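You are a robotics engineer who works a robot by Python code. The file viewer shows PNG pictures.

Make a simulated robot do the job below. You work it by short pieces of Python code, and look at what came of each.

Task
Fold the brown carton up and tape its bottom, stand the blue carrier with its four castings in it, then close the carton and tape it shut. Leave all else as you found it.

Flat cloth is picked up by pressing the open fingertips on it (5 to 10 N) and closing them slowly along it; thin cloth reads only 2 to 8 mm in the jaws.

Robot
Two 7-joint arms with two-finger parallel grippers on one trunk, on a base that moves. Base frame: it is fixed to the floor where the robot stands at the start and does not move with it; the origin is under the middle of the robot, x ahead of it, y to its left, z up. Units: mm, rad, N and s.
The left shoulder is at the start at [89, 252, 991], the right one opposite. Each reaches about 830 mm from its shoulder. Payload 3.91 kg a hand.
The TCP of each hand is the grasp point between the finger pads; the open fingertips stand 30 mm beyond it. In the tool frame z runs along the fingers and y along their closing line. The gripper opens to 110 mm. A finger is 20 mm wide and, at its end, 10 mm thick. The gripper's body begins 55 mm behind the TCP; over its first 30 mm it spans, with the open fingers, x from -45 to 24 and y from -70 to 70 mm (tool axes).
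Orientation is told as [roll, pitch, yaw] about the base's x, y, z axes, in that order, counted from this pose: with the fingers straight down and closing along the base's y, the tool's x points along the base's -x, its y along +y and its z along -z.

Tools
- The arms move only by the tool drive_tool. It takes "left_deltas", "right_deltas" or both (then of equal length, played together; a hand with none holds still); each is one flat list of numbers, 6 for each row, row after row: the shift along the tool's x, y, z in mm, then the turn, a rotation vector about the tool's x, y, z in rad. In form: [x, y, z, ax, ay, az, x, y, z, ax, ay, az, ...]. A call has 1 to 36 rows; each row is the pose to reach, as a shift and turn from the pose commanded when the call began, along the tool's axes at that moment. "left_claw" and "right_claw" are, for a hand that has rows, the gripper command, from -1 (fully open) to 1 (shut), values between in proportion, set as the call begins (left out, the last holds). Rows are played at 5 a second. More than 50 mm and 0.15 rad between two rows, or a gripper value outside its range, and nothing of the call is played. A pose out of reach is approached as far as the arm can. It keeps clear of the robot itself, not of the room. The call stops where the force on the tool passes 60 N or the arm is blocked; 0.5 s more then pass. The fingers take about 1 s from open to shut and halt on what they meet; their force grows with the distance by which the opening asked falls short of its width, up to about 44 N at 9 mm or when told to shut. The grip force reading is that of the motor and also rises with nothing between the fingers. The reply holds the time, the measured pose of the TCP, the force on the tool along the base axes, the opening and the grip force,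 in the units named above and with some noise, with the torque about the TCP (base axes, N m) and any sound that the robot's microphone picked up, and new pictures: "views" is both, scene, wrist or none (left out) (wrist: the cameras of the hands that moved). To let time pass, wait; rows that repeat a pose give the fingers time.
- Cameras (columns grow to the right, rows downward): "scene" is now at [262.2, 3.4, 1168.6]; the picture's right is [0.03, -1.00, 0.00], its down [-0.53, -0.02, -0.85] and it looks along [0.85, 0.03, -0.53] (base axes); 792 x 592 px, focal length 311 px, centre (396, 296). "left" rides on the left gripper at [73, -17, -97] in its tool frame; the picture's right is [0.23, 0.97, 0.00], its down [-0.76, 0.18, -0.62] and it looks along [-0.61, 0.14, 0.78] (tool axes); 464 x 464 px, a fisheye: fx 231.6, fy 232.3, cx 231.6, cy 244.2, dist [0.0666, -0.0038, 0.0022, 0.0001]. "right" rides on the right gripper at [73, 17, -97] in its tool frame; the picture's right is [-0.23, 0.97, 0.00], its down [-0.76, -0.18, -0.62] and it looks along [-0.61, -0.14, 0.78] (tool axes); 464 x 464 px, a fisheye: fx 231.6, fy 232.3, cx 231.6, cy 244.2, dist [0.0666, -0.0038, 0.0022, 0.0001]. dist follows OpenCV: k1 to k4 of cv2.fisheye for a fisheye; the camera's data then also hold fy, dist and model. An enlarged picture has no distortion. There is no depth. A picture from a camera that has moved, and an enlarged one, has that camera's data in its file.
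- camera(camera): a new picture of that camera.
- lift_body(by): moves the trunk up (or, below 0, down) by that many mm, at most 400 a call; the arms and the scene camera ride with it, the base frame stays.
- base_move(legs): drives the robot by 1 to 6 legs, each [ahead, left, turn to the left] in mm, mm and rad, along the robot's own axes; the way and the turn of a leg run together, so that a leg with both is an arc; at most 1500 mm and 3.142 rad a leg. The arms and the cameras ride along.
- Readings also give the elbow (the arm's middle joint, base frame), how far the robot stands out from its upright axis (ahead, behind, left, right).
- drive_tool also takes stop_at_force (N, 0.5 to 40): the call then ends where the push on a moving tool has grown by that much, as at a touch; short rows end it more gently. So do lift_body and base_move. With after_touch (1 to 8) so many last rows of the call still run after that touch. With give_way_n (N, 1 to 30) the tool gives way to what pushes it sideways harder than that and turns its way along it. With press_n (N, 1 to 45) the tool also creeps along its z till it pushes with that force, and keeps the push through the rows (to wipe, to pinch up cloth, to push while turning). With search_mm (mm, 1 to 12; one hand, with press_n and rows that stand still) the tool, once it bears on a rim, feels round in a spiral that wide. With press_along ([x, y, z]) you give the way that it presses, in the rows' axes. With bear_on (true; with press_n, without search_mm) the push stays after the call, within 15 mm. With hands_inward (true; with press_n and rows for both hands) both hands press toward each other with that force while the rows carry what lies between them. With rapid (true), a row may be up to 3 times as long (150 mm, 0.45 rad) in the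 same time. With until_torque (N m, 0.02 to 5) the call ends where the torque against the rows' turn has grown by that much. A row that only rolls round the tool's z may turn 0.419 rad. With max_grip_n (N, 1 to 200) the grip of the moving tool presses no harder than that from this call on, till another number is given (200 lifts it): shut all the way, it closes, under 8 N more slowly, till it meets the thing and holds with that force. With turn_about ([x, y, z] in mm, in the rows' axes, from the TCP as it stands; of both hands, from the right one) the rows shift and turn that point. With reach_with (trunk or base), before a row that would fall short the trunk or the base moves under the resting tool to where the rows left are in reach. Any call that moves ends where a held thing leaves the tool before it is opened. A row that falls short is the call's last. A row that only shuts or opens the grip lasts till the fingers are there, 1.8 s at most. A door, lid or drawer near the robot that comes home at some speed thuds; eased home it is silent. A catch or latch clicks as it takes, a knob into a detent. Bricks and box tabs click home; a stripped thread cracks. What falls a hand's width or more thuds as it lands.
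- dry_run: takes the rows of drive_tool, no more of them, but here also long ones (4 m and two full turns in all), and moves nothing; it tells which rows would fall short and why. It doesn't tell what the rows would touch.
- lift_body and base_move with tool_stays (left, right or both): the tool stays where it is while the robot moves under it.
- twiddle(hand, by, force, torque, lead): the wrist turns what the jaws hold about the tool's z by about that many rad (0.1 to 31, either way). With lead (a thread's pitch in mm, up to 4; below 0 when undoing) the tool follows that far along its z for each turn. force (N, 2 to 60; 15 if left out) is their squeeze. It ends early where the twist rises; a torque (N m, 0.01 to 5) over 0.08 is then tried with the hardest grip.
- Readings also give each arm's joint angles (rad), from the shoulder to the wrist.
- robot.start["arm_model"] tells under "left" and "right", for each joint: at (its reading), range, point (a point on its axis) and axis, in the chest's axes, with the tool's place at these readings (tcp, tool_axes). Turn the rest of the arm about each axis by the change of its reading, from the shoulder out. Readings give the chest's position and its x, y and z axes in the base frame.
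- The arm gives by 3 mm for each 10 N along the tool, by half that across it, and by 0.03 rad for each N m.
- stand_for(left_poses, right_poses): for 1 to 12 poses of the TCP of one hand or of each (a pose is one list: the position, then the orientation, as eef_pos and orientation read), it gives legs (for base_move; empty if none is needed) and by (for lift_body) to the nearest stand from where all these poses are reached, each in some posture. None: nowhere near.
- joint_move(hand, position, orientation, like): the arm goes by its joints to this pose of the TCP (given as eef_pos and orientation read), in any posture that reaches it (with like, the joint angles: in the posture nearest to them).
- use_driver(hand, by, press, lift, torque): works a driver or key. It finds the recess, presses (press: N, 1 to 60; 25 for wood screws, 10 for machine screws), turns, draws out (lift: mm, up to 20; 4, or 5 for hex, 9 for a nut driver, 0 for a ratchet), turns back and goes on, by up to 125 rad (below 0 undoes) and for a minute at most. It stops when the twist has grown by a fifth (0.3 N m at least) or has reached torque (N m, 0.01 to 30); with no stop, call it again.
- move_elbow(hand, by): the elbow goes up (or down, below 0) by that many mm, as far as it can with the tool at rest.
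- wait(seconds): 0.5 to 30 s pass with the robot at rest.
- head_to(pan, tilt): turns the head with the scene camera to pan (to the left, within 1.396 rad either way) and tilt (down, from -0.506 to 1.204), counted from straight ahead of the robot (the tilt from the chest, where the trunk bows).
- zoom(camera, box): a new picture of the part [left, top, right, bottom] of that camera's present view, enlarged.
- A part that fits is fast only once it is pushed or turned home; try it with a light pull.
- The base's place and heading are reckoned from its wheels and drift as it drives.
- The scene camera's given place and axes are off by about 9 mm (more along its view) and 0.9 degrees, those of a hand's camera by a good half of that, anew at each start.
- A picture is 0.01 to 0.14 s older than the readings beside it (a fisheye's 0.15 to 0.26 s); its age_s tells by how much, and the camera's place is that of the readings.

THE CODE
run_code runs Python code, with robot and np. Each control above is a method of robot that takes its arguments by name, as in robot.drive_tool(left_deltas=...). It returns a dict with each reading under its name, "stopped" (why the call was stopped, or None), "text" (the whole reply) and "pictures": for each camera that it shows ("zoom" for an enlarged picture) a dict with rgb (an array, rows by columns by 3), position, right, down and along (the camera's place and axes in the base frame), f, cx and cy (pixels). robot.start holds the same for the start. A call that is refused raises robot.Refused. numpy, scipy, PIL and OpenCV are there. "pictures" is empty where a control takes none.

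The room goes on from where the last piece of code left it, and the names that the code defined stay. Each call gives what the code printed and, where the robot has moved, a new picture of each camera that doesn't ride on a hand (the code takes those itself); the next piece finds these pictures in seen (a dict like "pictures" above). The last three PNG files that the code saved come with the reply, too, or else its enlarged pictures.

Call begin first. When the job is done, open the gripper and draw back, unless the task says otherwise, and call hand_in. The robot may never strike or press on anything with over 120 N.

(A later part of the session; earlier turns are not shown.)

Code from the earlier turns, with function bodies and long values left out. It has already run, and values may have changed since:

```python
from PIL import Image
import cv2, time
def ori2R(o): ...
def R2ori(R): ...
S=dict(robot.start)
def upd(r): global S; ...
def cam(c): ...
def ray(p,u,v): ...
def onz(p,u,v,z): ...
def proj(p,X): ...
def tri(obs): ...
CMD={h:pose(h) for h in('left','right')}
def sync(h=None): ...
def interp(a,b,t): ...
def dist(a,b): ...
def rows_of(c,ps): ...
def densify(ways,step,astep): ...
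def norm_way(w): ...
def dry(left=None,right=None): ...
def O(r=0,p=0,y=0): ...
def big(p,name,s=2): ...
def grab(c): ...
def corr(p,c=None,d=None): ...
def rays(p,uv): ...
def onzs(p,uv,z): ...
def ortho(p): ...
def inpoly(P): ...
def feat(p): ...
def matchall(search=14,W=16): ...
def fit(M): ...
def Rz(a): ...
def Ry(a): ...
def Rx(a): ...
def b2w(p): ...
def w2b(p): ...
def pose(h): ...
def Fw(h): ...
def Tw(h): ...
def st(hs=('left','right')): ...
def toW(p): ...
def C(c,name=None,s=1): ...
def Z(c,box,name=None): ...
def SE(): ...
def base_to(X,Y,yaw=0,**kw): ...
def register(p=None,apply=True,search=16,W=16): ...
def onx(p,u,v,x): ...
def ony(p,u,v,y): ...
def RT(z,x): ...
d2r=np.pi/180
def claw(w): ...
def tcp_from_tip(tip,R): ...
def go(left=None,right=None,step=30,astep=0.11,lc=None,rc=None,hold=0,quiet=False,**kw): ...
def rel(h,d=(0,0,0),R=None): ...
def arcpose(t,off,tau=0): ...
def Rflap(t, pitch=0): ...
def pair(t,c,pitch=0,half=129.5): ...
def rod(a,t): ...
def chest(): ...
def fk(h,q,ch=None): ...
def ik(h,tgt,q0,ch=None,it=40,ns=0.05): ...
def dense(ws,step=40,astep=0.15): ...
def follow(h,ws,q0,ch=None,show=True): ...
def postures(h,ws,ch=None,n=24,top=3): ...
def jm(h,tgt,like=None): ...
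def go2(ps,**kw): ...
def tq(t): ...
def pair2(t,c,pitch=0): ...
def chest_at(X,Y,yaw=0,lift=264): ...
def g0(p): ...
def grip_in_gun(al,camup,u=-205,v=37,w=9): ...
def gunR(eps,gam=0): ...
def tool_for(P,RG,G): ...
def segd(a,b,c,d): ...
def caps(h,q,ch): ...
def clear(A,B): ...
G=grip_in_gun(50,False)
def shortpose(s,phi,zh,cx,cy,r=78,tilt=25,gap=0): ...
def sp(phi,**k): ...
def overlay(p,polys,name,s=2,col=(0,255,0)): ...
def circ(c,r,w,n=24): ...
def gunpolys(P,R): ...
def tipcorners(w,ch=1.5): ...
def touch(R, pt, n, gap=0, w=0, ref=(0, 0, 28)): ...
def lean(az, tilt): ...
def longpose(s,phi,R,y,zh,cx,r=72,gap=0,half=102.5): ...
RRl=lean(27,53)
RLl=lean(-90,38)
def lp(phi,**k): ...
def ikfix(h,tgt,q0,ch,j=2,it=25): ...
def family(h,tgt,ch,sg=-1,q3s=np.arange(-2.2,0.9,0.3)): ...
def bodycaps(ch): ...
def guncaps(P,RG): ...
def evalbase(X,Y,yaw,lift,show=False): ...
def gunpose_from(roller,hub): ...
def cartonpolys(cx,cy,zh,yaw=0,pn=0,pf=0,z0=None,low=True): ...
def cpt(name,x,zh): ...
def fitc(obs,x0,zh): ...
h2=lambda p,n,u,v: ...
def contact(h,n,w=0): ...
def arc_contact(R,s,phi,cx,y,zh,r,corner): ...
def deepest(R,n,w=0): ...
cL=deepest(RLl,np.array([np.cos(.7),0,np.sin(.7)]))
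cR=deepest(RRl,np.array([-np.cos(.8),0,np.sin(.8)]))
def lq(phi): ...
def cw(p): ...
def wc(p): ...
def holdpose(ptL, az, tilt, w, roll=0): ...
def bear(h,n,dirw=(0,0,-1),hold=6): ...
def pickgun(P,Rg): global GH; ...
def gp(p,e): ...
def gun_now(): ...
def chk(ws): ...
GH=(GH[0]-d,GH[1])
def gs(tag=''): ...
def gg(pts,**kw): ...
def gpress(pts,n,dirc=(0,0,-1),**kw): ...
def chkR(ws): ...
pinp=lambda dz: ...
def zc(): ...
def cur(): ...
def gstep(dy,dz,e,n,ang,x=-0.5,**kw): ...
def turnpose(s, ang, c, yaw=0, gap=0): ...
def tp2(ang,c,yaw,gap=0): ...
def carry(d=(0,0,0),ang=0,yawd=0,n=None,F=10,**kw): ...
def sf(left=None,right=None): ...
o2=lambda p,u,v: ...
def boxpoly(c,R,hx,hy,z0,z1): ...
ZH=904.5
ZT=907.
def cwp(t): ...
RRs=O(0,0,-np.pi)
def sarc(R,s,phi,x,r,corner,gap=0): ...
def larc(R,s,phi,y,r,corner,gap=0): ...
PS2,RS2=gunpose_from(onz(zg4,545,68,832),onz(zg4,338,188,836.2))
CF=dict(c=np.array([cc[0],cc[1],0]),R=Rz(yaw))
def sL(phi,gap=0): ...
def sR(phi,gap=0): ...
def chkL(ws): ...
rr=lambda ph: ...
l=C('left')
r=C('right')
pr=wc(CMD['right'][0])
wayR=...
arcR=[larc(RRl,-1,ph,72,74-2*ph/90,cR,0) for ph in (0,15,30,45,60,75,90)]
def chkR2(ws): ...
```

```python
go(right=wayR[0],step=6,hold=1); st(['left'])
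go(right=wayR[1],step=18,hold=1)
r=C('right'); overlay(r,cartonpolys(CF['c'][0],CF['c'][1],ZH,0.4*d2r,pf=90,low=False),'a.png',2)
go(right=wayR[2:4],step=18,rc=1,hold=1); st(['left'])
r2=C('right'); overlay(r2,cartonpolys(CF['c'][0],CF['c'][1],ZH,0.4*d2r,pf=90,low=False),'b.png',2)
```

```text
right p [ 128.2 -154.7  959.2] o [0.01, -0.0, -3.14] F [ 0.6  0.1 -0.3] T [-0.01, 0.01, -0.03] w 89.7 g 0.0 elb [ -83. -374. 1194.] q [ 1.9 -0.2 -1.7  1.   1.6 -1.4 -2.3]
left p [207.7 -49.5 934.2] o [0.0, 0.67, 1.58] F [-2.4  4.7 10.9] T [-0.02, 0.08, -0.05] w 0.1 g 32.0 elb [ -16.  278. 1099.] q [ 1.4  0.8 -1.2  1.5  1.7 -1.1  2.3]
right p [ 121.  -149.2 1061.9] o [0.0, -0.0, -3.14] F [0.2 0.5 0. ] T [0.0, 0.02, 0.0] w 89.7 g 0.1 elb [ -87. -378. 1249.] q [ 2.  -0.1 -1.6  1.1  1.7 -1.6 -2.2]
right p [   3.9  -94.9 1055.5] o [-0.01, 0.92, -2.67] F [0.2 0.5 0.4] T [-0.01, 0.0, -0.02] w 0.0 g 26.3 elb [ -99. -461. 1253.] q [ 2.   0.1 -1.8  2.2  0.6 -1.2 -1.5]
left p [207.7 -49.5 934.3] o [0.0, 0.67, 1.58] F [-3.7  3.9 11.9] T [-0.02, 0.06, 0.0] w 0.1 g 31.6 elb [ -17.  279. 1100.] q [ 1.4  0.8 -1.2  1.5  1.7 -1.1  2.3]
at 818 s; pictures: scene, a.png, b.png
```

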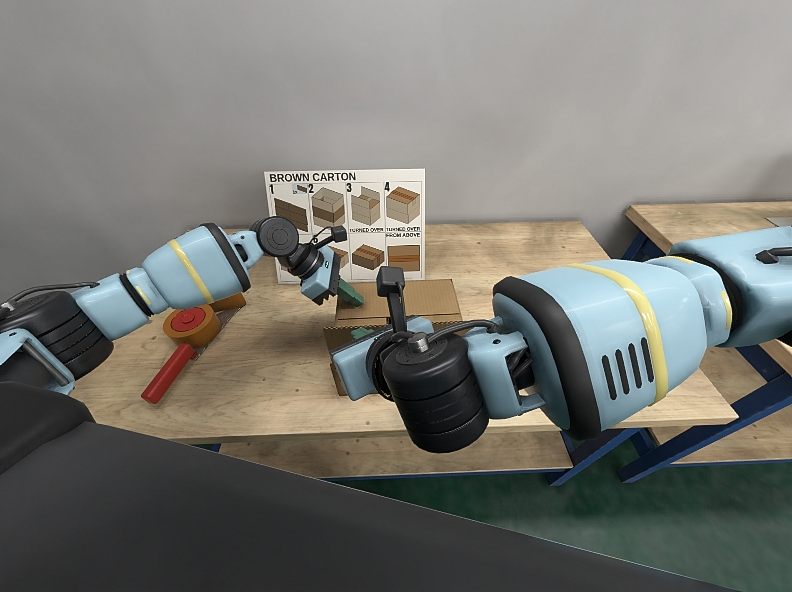

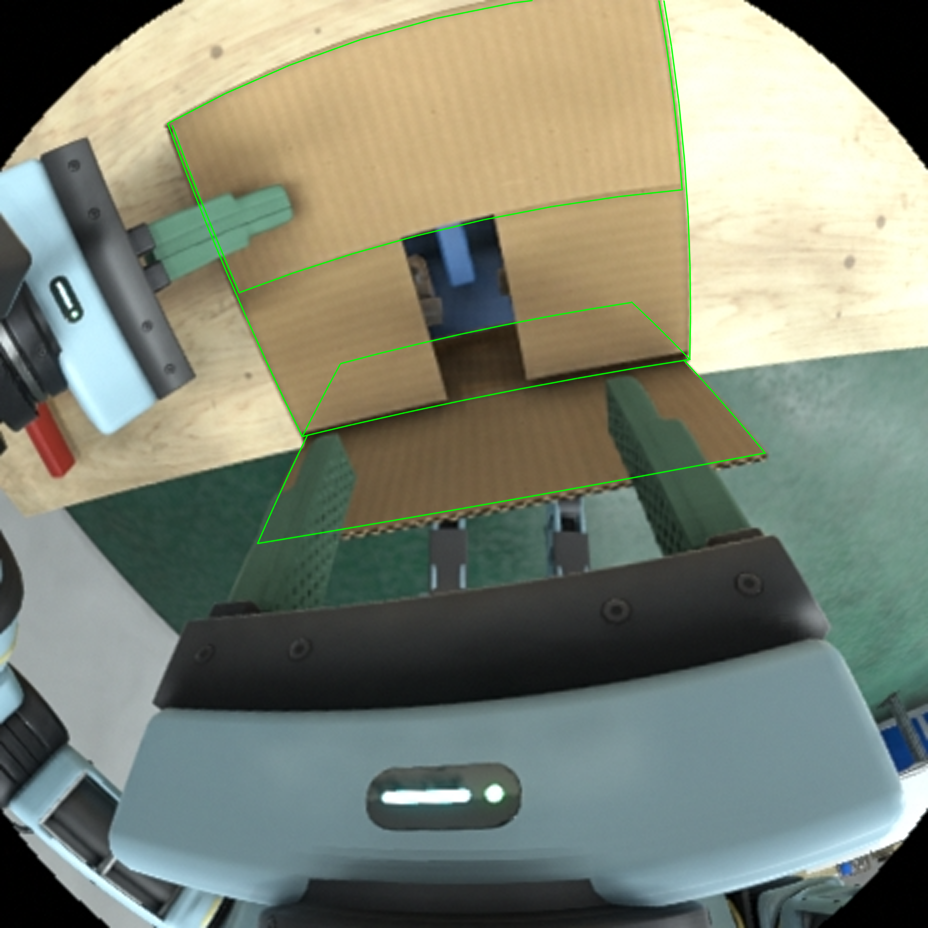

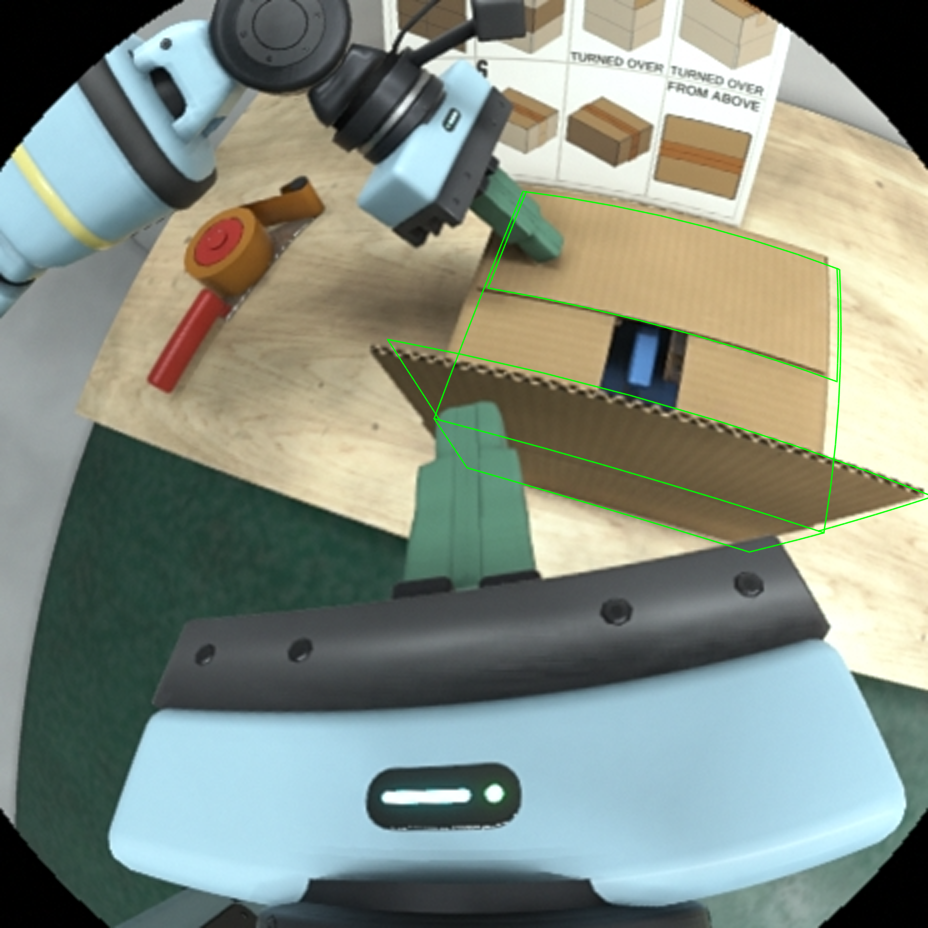

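```python
go(right=wayR[4],step=12,hold=1)
r=upd(robot.move_elbow(hand='right',by=-150)); upd(robot.wait(seconds=0.5)); st()
chkR2(arcR)
r2=C('right'); overlay(r2,cartonpolys(CF['c'][0],CF['c'][1],ZH,0.4*d2r,pf=90,low=False),'b.png',2)
```

```text
right p [  19.3  -77.5 1002.8] o [-0.0, 0.92, -2.67] F [-0.8 -0.2  1.1] T [0.02, -0.04, 0.01] w 0.0 g 26.0 elb [ -92. -440. 1216.] q [ 1.9  0.1 -1.9  2.   0.5 -1.1 -1.5]
left p [207.7 -49.5 934.2] o [0.0, 0.67, 1.58] F [-3.4  2.4 11.1] T [-0.05, 0.07, -0.05] w 0.1 g 32.0 elb [ -17.  279. 1100.] q [ 1.4  0.8 -1.2  1.5  1.7 -1.1  2.3]
right p [  18.   -77.9 1003.8] o [-0.01, 0.92, -2.67] F [-0.2  0.4  0.6] T [-0.02, -0.04, -0.02] w 0.0 g 26.7 elb [-123. -452. 1076.] q [ 1.5  0.1 -1.5  2.   0.4 -1.3 -2. ]
[ 1.6  0.1 -1.6  2.   0.4 -1.2 -1.9] 0 (64, 'fing', 'body') (101, 'wr', 'chest')
[ 1.6  0.1 -1.6  1.9  0.4 -1.2 -1.9] 0 (49, 'fing', 'body') (127, 'fore', 'chest')
[ 1.6  0.1 -1.7  1.8  0.5 -1.1 -1.9] 0 (37, 'fing', 'body') (141, 'fore', 'chest')
[ 1.6  0.1 -1.7  1.8  0.4 -1.1 -1.9] 0 (30, 'fing', 'body') (154, 'fore', 'chest')
[ 1.6  0.1 -1.7  1.7  0.4 -1.  -1.9] 0 (29, 'fing', 'body') (165, 'fore', 'chest')
[ 1.6  0.1 -1.7  1.6  0.4 -1.  -1.9] 0 (25, 'fing', 'fing') (170, 'fore', 'chest')
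[ 1.5  0.1 -1.7  1.6  0.4 -0.9 -1.9] 0 (21, 'fing', 'fing') (173, 'fore', 'chest')
at 821 s; pictures: scene, b.png
```

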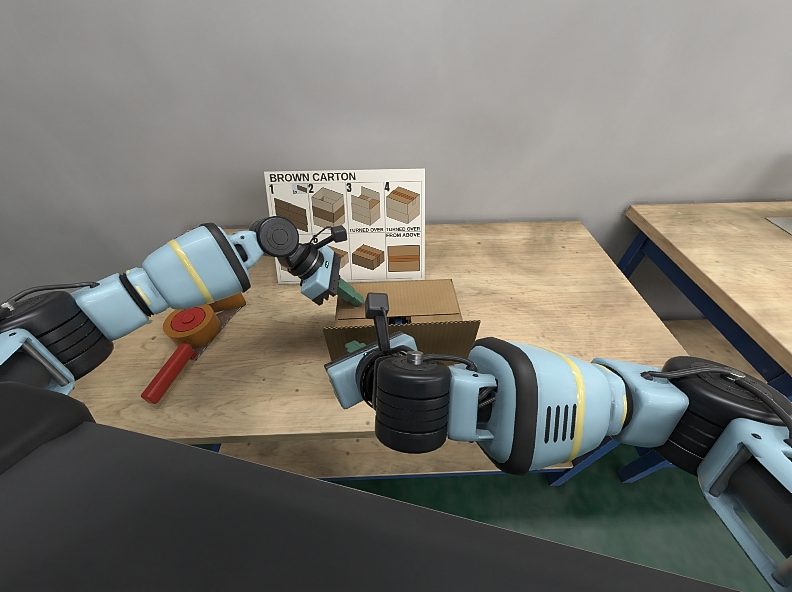

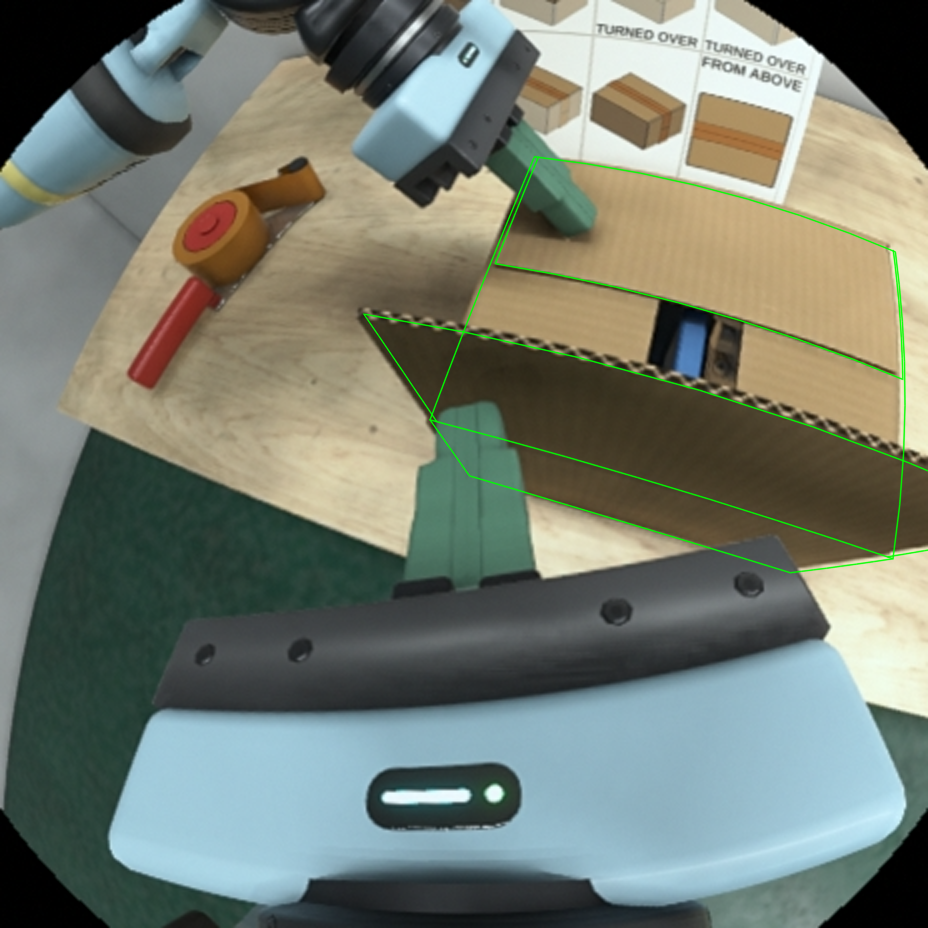

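```python
def nearp(ph,extra=0):
    n=np.array([-np.cos(ph*d2r),0,np.sin(ph*d2r)]); g=max(0,-(n@(RRl@np.array([17.,0,0]))))
    return larc(RRl,-1,ph,72,70,cR,g+extra)
go(right=nearp(0,5),step=6,hold=1,quiet=True)
for a,b in((0,25),(25,55),(55,80),(80,90)):
    go(right=[nearp(ph) for ph in np.arange(a,b+0.1,5)],step=5,hold=2); st(['left'])
print(wc(contact('right',np.array([0,0,1.]))))
l=C('left'); r=C('right')
overlay(l,cartonpolys(CF['c'][0],CF['c'][1],ZH,0.4*d2r,pf=90,pn=90,low=False),'a.png',2)
overlay(r,cartonpolys(CF['c'][0],CF['c'][1],ZH,0.4*d2r,pf=90,pn=90,low=False),'b.png',2)
```

```text
right p [ 68.3 -76.5 994.8] o [-0.01, 0.92, -2.67] F [-6.6  1.3 -1.9] T [-0.01, 0.08, 0.06] w 0.0 g 26.4 elb [-121. -451. 1085.] q [ 1.5  0.1 -1.5  1.9  0.4 -1.2 -2. ]
left p [209.6 -49.5 934.1] o [0.0, 0.67, 1.58] F [-1.9  4.8 13.3] T [0.0, 0.07, -0.06] w 0.1 g 32.0 elb [ -15.  282. 1099.] q [ 1.4  0.8 -1.2  1.5  1.7 -1.1  2.3]
right p [ 98.9 -76.6 973.1] o [-0.01, 0.92, -2.67] F [-6.7  1.4  1.5] T [0.04, 0.14, 0.04] w 0.0 g 25.8 elb [-121. -443. 1082.] q [ 1.5  0.1 -1.5  1.7  0.4 -1.1 -2.1]
left p [209.8 -49.6 934.1] o [-0.0, 0.67, 1.58] F [-1.2  3.  11.8] T [-0.04, 0.03, -0.01] w 0.1 g 31.7 elb [ -15.  282. 1099.] q [ 1.4  0.8 -1.2  1.5  1.7 -1.1  2.3]
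right p [113.1 -76.2 945.4] o [-0.01, 0.92, -2.67] F [-4.2  1.3  4.3] T [0.07, 0.03, 0.04] w 0.0 g 25.8 elb [-124. -438. 1071.] q [ 1.4  0.1 -1.6  1.7  0.4 -1.  -2.1]
left p [209.8 -49.6 934.1] o [-0.0, 0.67, 1.58] F [-0.2  3.2 13.1] T [-0.05, 0.01, -0.03] w 0.1 g 32.2 elb [ -15.  282. 1099.] q [ 1.4  0.8 -1.2  1.5  1.7 -1.1  2.3]
right p [117.7 -76.8 933.9] o [-0.01, 0.93, -2.67] F [-0.1 -0.3  3. ] T [0.02, -0.09, -0.02] w 0.0 g 26.2 elb [-127. -434. 1065.] q [ 1.4  0.1 -1.6  1.6  0.3 -1.  -2.1]
left p [209.9 -49.7 934.1] o [0.0, 0.67, 1.58] F [-0.4  2.9 10.6] T [-0.03, 0.02, -0.05] w 0.1 g 32.3 elb [ -15.  282. 1099.] q [ 1.4  0.8 -1.2  1.5  1.7 -1.1  2.3]
[-32.2  73.1 909.2]
at 834 s; pictures: scene, a.png, b.png
```

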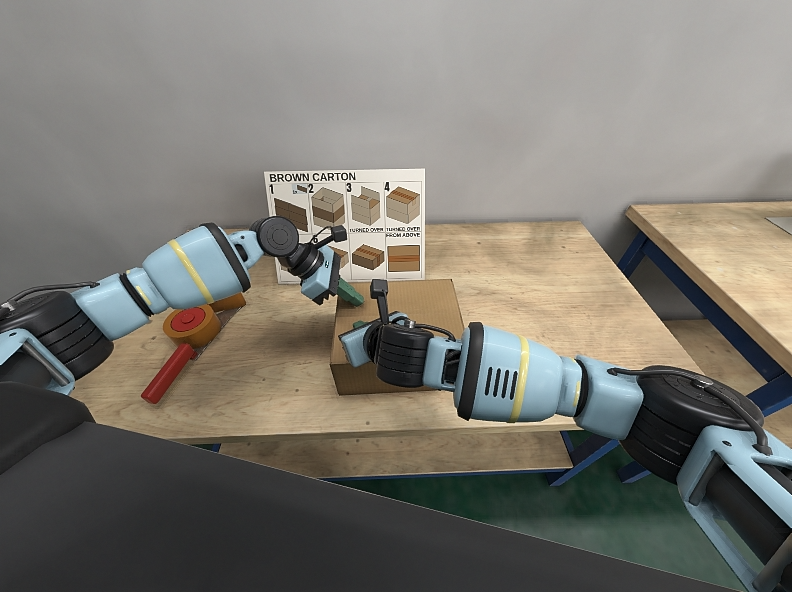

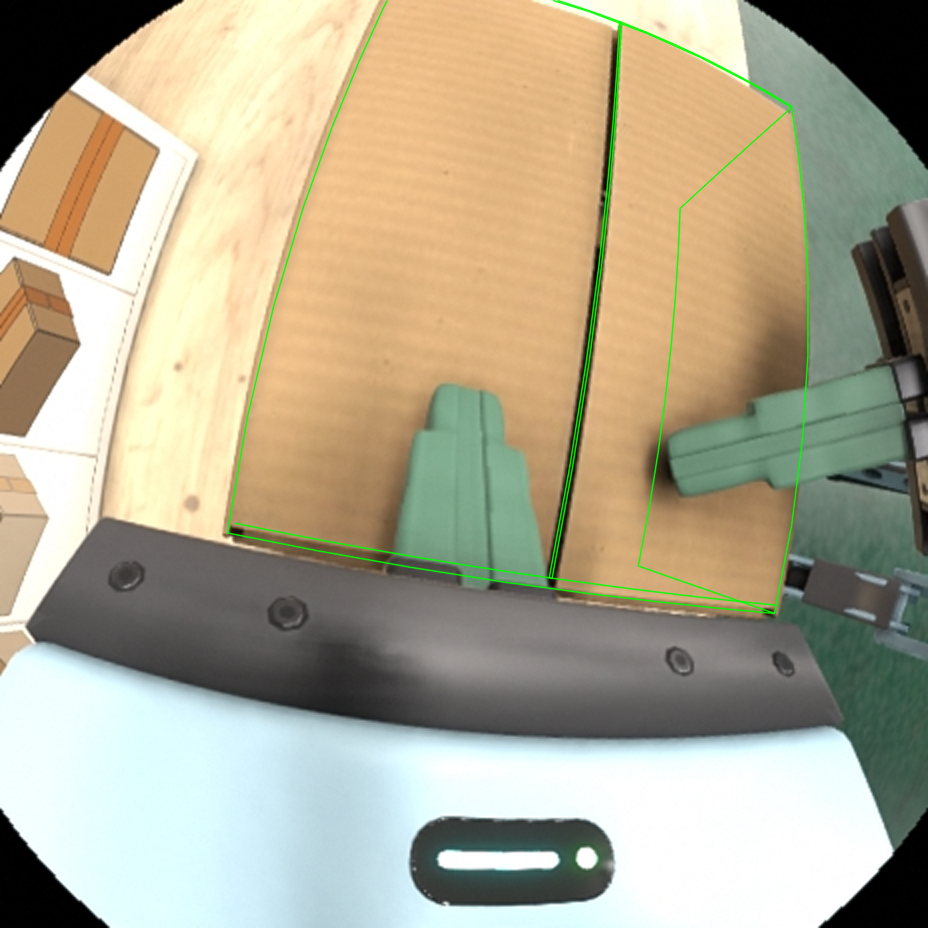

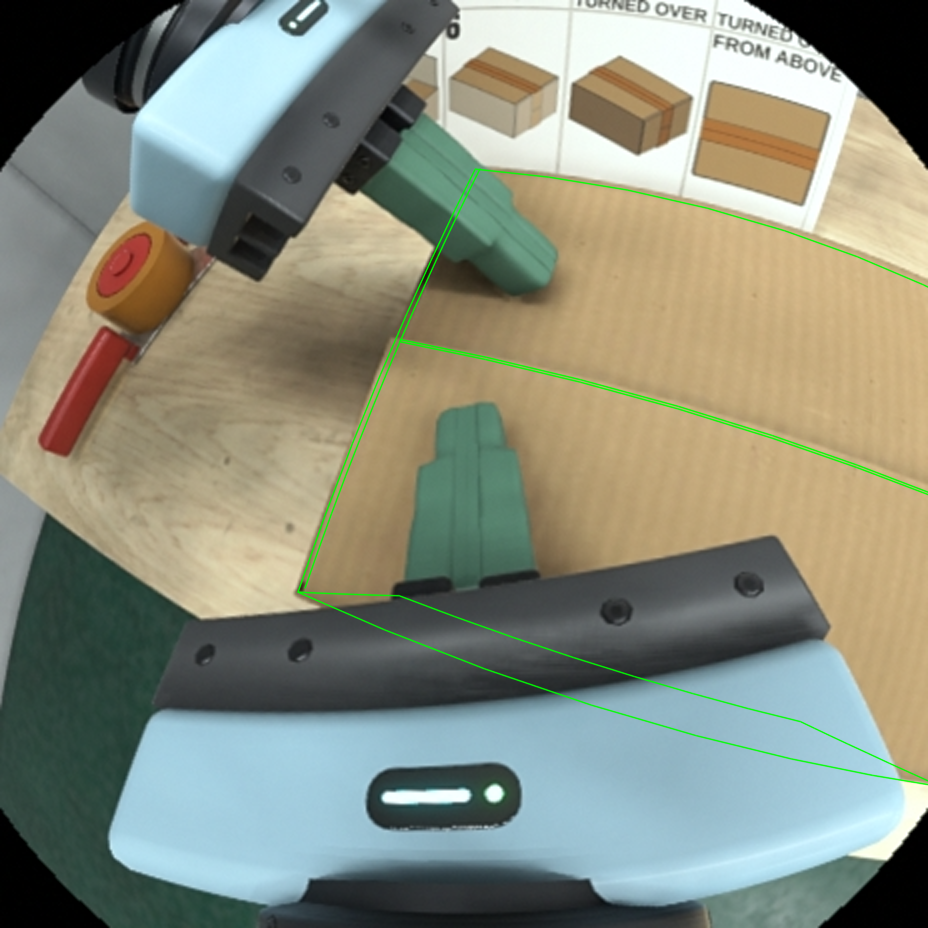

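```python
hp=lambda w,roll,dz=1.5,pt=(-30,82): holdpose(cw([pt[0],pt[1],ZT+dz]),33,53,w,roll)
chkR2([hp(0,5),hp(110,5),hp(110,0)])
go(right=hp(0,5,0.5),step=3,astep=0.03,hold=2); st(['left'])
for w in (20,40,65,90,110):
    go(right=hp(w,5,0.5),step=3,rc=claw(w),hold=2)
st(['left'])
l=C('left'); r=C('right')
Image.fromarray(cv2.resize(np.hstack([l['rgb'],r['rgb']]),None,fx=1.6,fy=1.6,interpolation=cv2.INTER_CUBIC)).save('b.png')
```

```text
[ 1.5  0.1 -1.7  1.6  0.4 -0.9 -2.1] 0 (16, 'fing', 'fing') (173, 'fore', 'chest')
[ 1.6  0.1 -1.8  1.6  0.5 -0.7 -2.1] 0 (8, 'fing', 'fing') (181, 'fore', 'chest')
[ 1.6  0.2 -1.8  1.5  0.5 -0.7 -2.1] 0 (13, 'fing', 'fing') (196, 'fore', 'chest')
right p [125.7 -79.7 935.3] o [0.14, 0.92, -2.45] F [-0.7 -0.4  3.9] T [0.06, -0.07, 0.06] w 0.0 g 26.4 elb [-121. -441. 1079.] q [ 1.5  0.1 -1.6  1.6  0.4 -0.9 -2.2]
left p [209.9 -49.7 934.1] o [0.0, 0.67, 1.58] F [-0.   3.9 10.9] T [0.01, 0.04, -0.02] w 0.1 g 31.6 elb [ -15.  282. 1099.] q [ 1.4  0.8 -1.2  1.5  1.7 -1.1  2.3]
right p [130.5 -87.4 933.9] o [0.15, 0.91, -2.45] F [ 0.2 -0.5  2.1] T [0.02, -0.04, -0.03] w 20.0 g 0.0 elb [-119. -446. 1077.] q [ 1.5  0.1 -1.6  1.6  0.4 -0.9 -2.2]
right p [136.5 -95.  934.2] o [0.15, 0.92, -2.45] F [0.2 0.8 3.3] T [0.12, -0.0, -0.02] w 40.1 g 0.0 elb [-122. -448. 1079.] q [ 1.5  0.1 -1.6  1.6  0.4 -0.9 -2.2]
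right p [ 144.4 -105.9  935.1] o [0.14, 0.91, -2.46] F [-1.2  0.5  1.3] T [0.12, 0.02, -0.01] w 64.8 g 0.0 elb [-123. -459. 1082.] q [ 1.5  0.1 -1.6  1.6  0.4 -0.9 -2.2]
right p [ 150.4 -117.1  936.8] o [0.13, 0.92, -2.46] F [-0.5  0.2  2.2] T [0.05, 0.06, 0.02] w 89.6 g 0.0 elb [-121. -464. 1086.] q [ 1.5  0.1 -1.6  1.6  0.5 -0.8 -2.3]
right p [ 155.7 -125.   936.5] o [0.14, 0.92, -2.46] F [0.8 0.  2.2] T [0.13, 0.02, 0.0] w 109.9 g 0.1 elb [-122. -470. 1088.] q [ 1.5  0.2 -1.6  1.6  0.5 -0.8 -2.3]
left p [209.9 -49.8 934.1] o [0.0, 0.67, 1.58] F [ 0.2  3.1 11.4] T [-0.02, 0.02, 0.01] w 0.1 g 32.1 elb [ -15.  282. 1099.] q [ 1.4  0.8 -1.2  1.5  1.7 -1.1  2.3]
at 843 s; pictures: scene, b.png
```

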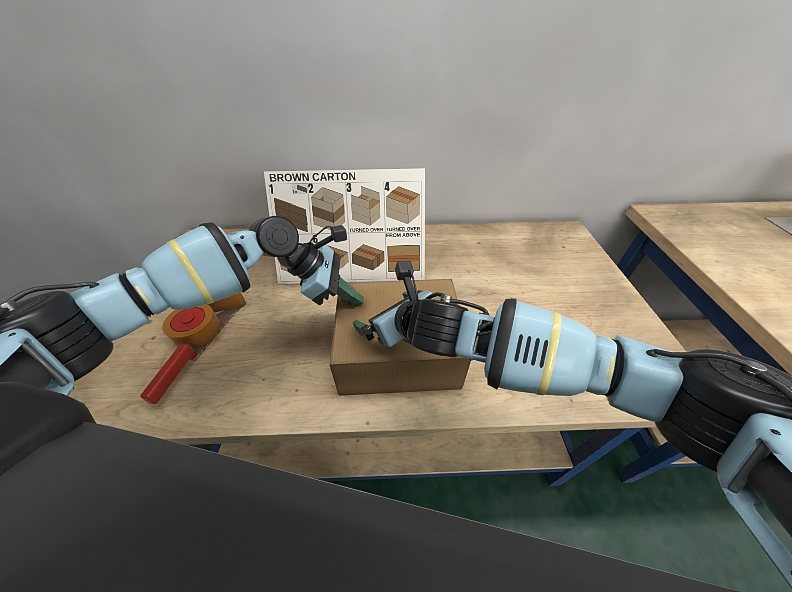

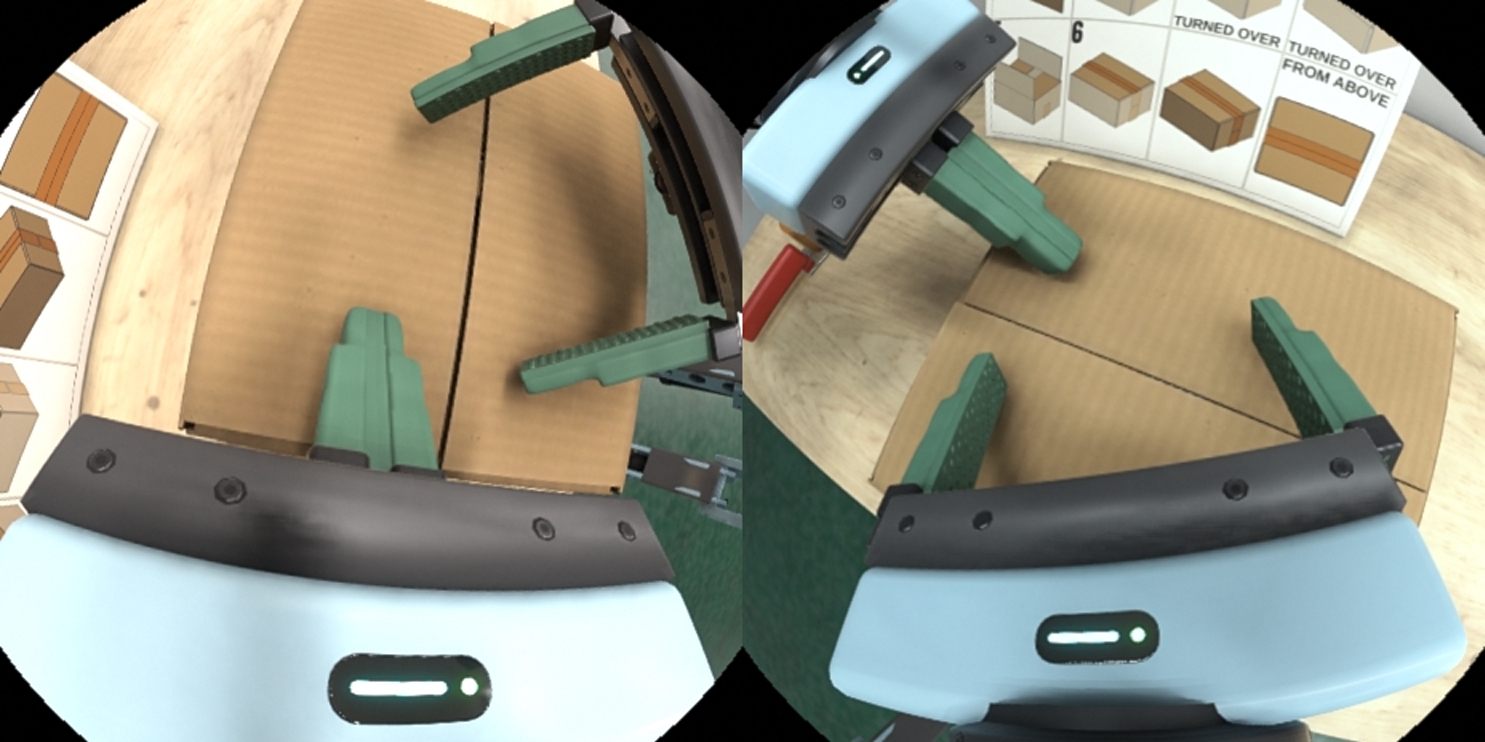

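```python
go(right=hp(110,0,-0.5),step=2,astep=0.02,hold=2); st(['left'])
bear('right',20,hold=8); st(['left'])
p,R=pose('right'); print([wc(p+R@np.array([-8.5,s*60,29.7])) for s in(-1,1)])
pl=pose('left')[0]
go(left=(pl+[0,0,8],CMD['left'][1]),step=2,hold=2); st(['right'])
go(left=(pl+[0,30,70],CMD['left'][1]),step=10,hold=3); st(['right'])
p,R=pose('right'); print([wc(p+R@np.array([-8.5,s*60,29.7])) for s in(-1,1)])
l=C('left'); r=C('right')
overlay(l,cartonpolys(CF['c'][0],CF['c'][1],ZH,0.4*d2r,pf=90,pn=90,low=False),'a.png',2)
overlay(r,cartonpolys(CF['c'][0],CF['c'][1],ZH,0.4*d2r,pf=90,pn=90,low=False),'b.png',2)
big(l,'c.png',3)
```

```text
right p [ 156.7 -127.2  931.7] o [-0.01, 0.92, -2.57] F [-0.3 -0.   1.5] T [0.14, 0.04, 0.0] w 109.9 g 0.1 elb [-128. -472. 1086.] q [ 1.5  0.2 -1.6  1.5  0.5 -0.7 -2.3]
left p [209.9 -49.8 934.1] o [0.0, 0.67, 1.58] F [-0.8  1.8 11.8] T [-0.06, -0.02, -0.02] w 0.1 g 32.5 elb [ -15.  282. 1099.] q [ 1.4  0.8 -1.2  1.5  1.7 -1.1  2.3]
right p [ 157.  -126.5  929.8] o [-0.0, 0.95, -2.56] F [ 0.2 -0.5 18.3] T [0.25, -0.29, -0.01] w 109.9 g 0.2 elb [-130. -470. 1077.] q [ 1.5  0.2 -1.6  1.5  0.5 -0.7 -2.3]
left p [209.7 -49.6 934. ] o [-0.01, 0.67, 1.58] F [ 2.1  1.6 12.1] T [-0.07, -0.04, 0.0] w 0.1 g 31.9 elb [ -17.  278. 1099.] q [ 1.4  0.8 -1.2  1.5  1.7 -1.1  2.3]
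[array([-30. ,  83. , 905.6]), array([ 34.8, -18. , 905.6])]
  off left 8.2 0.005
left p [210.9 -50.6 934. ] o [0.0, 0.66, 1.58] F [-1.4  0.7  0.6] T [-0.0, -0.01, 0.01] w 0.1 g 32.0 elb [ -12.  275. 1101.] q [ 1.4  0.8 -1.2  1.4  1.7 -1.1  2.3]
right p [ 157.8 -126.7  929.6] o [0.0, 0.95, -2.56] F [-1.   0.3 20.9] T [0.25, -0.3, -0.02] w 109.9 g 0.0 elb [-126. -475. 1078.] q [ 1.5  0.2 -1.6  1.5  0.5 -0.7 -2.3]
left p [ 209.9  -20.3 1003.8] o [0.0, 0.66, 1.58] F [ 0.5 -0.2  0.3] T [-0.03, 0.02, -0.01] w 0.1 g 31.8 elb [ -20.  300. 1125.] q [ 1.4  0.9 -1.1  1.5  1.8 -1.2  2.3]
right p [ 157.9 -126.8  929.6] o [0.0, 0.95, -2.56] F [-0.6  0.2 21.4] T [0.25, -0.26, 0.02] w 109.9 g 0.0 elb [-126. -475. 1078.] q [ 1.5  0.2 -1.6  1.5  0.5 -0.7 -2.3]
[array([-29.2,  82.7, 905.3]), array([ 35.8, -18.2, 905.5])]
at 852 s; pictures: scene, a.png, b.png, c.png
```

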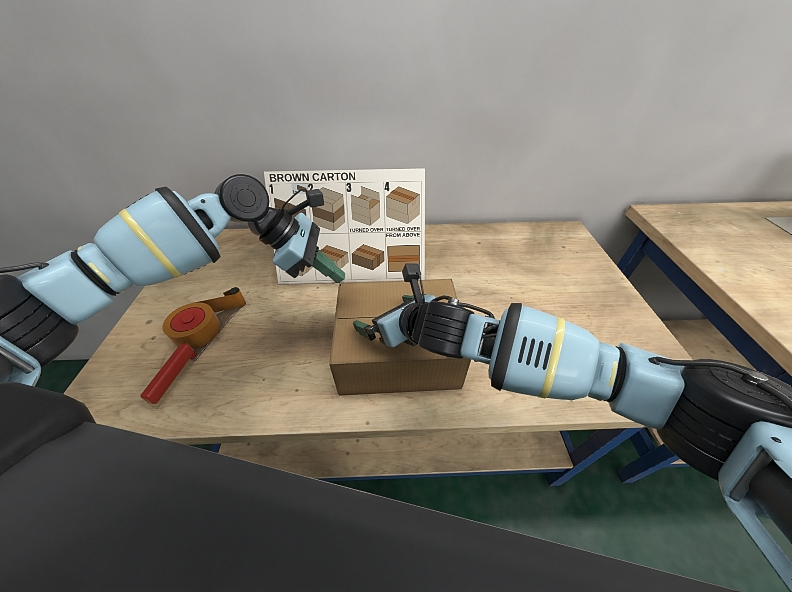

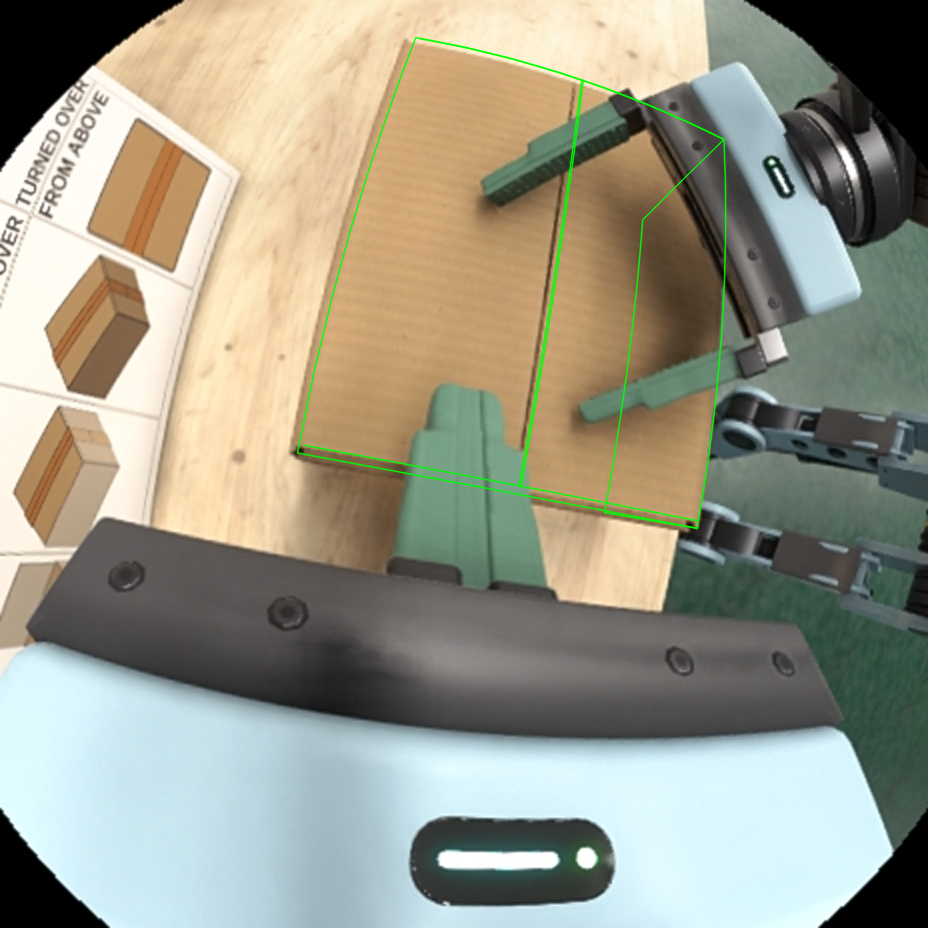

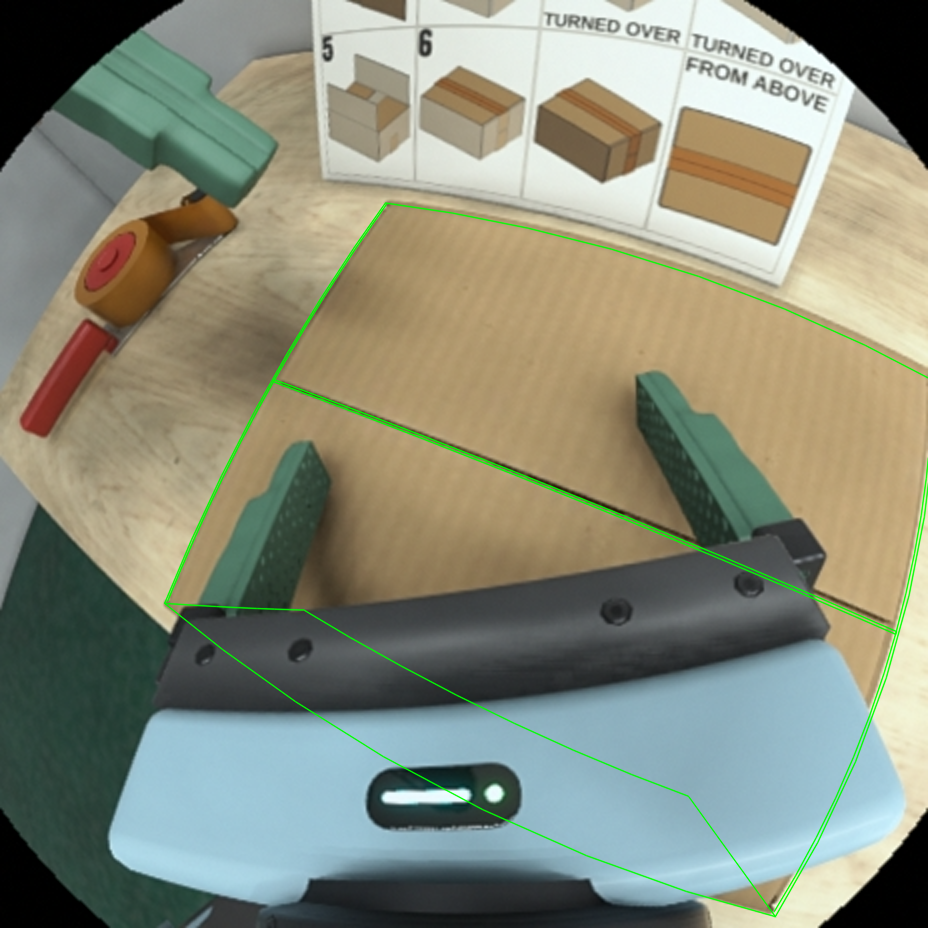

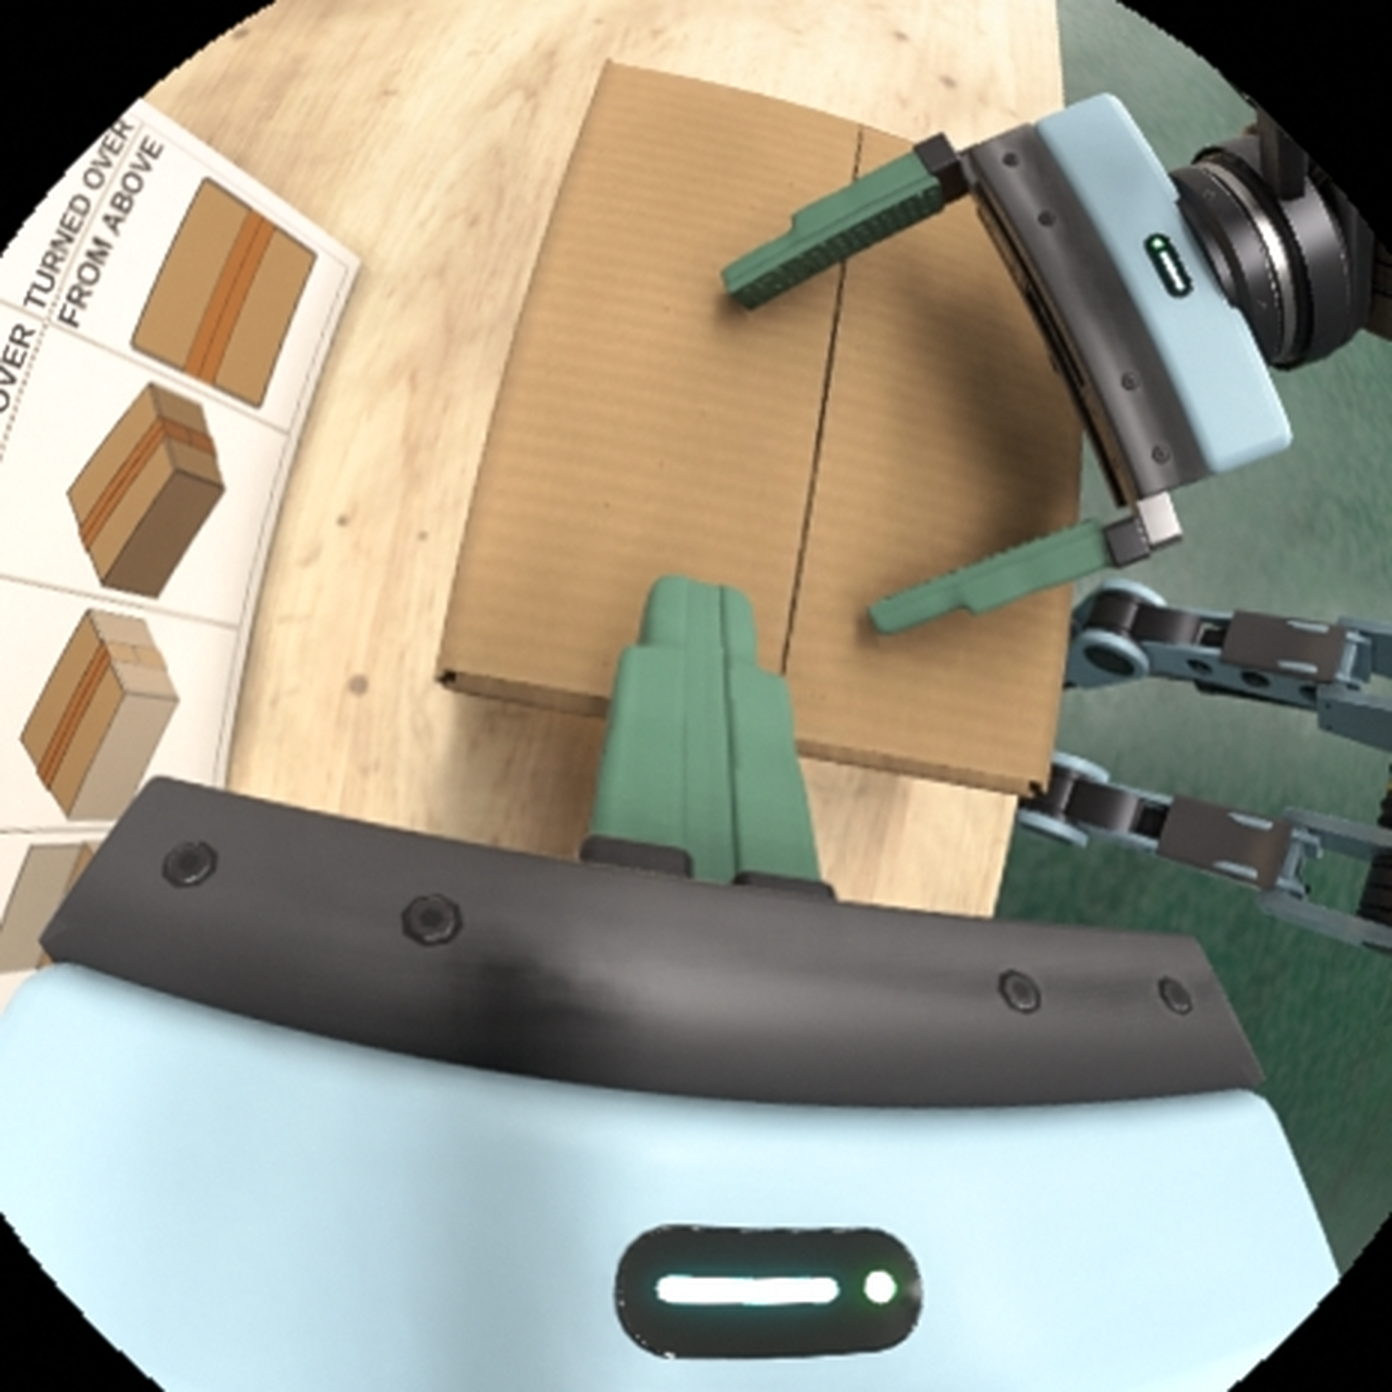

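```python
def px(u,v,s): return ((u+0.5)/s-0.5,(v+0.5)/s-0.5)
for n,(u,v) in dict(FR=(609,60),FL=(441,680),NL=(1047,795),sR=(861,126),s2=(828,360),s1=(785,672)).items():
    print('L',n,wc(onz(l,*px(u,v,3),905.5)))
for n,(u,v) in dict(FL=(385,204),NL=(166,604),NR=(775,912),sL=(275,380),s2=(560,487),sR=(890,622)).items():
    print('R',n,wc(onz(r,*px(u,v,2),905.5)))
print(G,GH)
```

```text
L FR [ 110.2 -125.5  905.5]
L FL [106.7 131.6 905.5]
L NL [-105.7  132.   905.5]
L sR [   4.3 -123.   905.5]
L s2 [  4.   -2.3 905.5]
L s1 [  1.1 108.9 905.5]
R FL [103.5 129.4 905.5]
R NL [-104.9  128.8  905.5]
R NR [-103.5 -129.3  905.5]
R sL [  0.8 128.1 905.5]
R s2 [  1.8   2.5 905.5]
R sR [   3.  -124.9  905.5]
(array([-205.,   37.,    9.]), array([[-0.8,  0. ,  0.6],
       [ 0. ,  1. ,  0. ],
       [-0.6,  0. , -0.8]])) (array([-206.7,   36.3,    8.4]), array([[-0.8,  0. ,  0.6],
       [ 0. ,  1. ,  0. ],
       [-0.6,  0. , -0.8]]))
at 852 s; pictures: none, as the robot has not moved
```

```python
CF['c']=cw([2.2,1.5,0]); CF['R']=Rz(0.95*d2r); ZT=906.; print(CF['c'])
T=tool_for(PS2,RS2,G); print(T)
Ta=(T[0]+[-15,5,110],T[1])
w=[(np.array([205,90,1020.]),CMD['left'][1]),(np.array([170,230,1000.]),lean(-90,10)),Ta]
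dry(left=w)
chkL(w+[T])
```

```text
[ 173.1 -147.1    0. ]
(array([141.7, 343.1, 816. ]), array([[-0.8,  0.2,  0.6],
       [ 0.1,  1. , -0.1],
       [-0.6,  0. , -0.8]]))
every row is in reach
[ 1.4  1.1 -1.   1.5  1.9 -1.3  2.1] 0 (62, 'fing', 'fing')
[ 1.6  1.3 -1.2  1.6  1.6 -1.5  2.1] 0 (173, 'fing', 'fing')
[ 1.1  1.8 -1.4  1.9  1.  -0.3  0.7] 0 (275, 'cam', 'body')
[ 0.9  1.6 -1.4  1.7  0.3 -0.2  1.3] 0 (362, 'body', 'body')
at 852 s; pictures: scene
```

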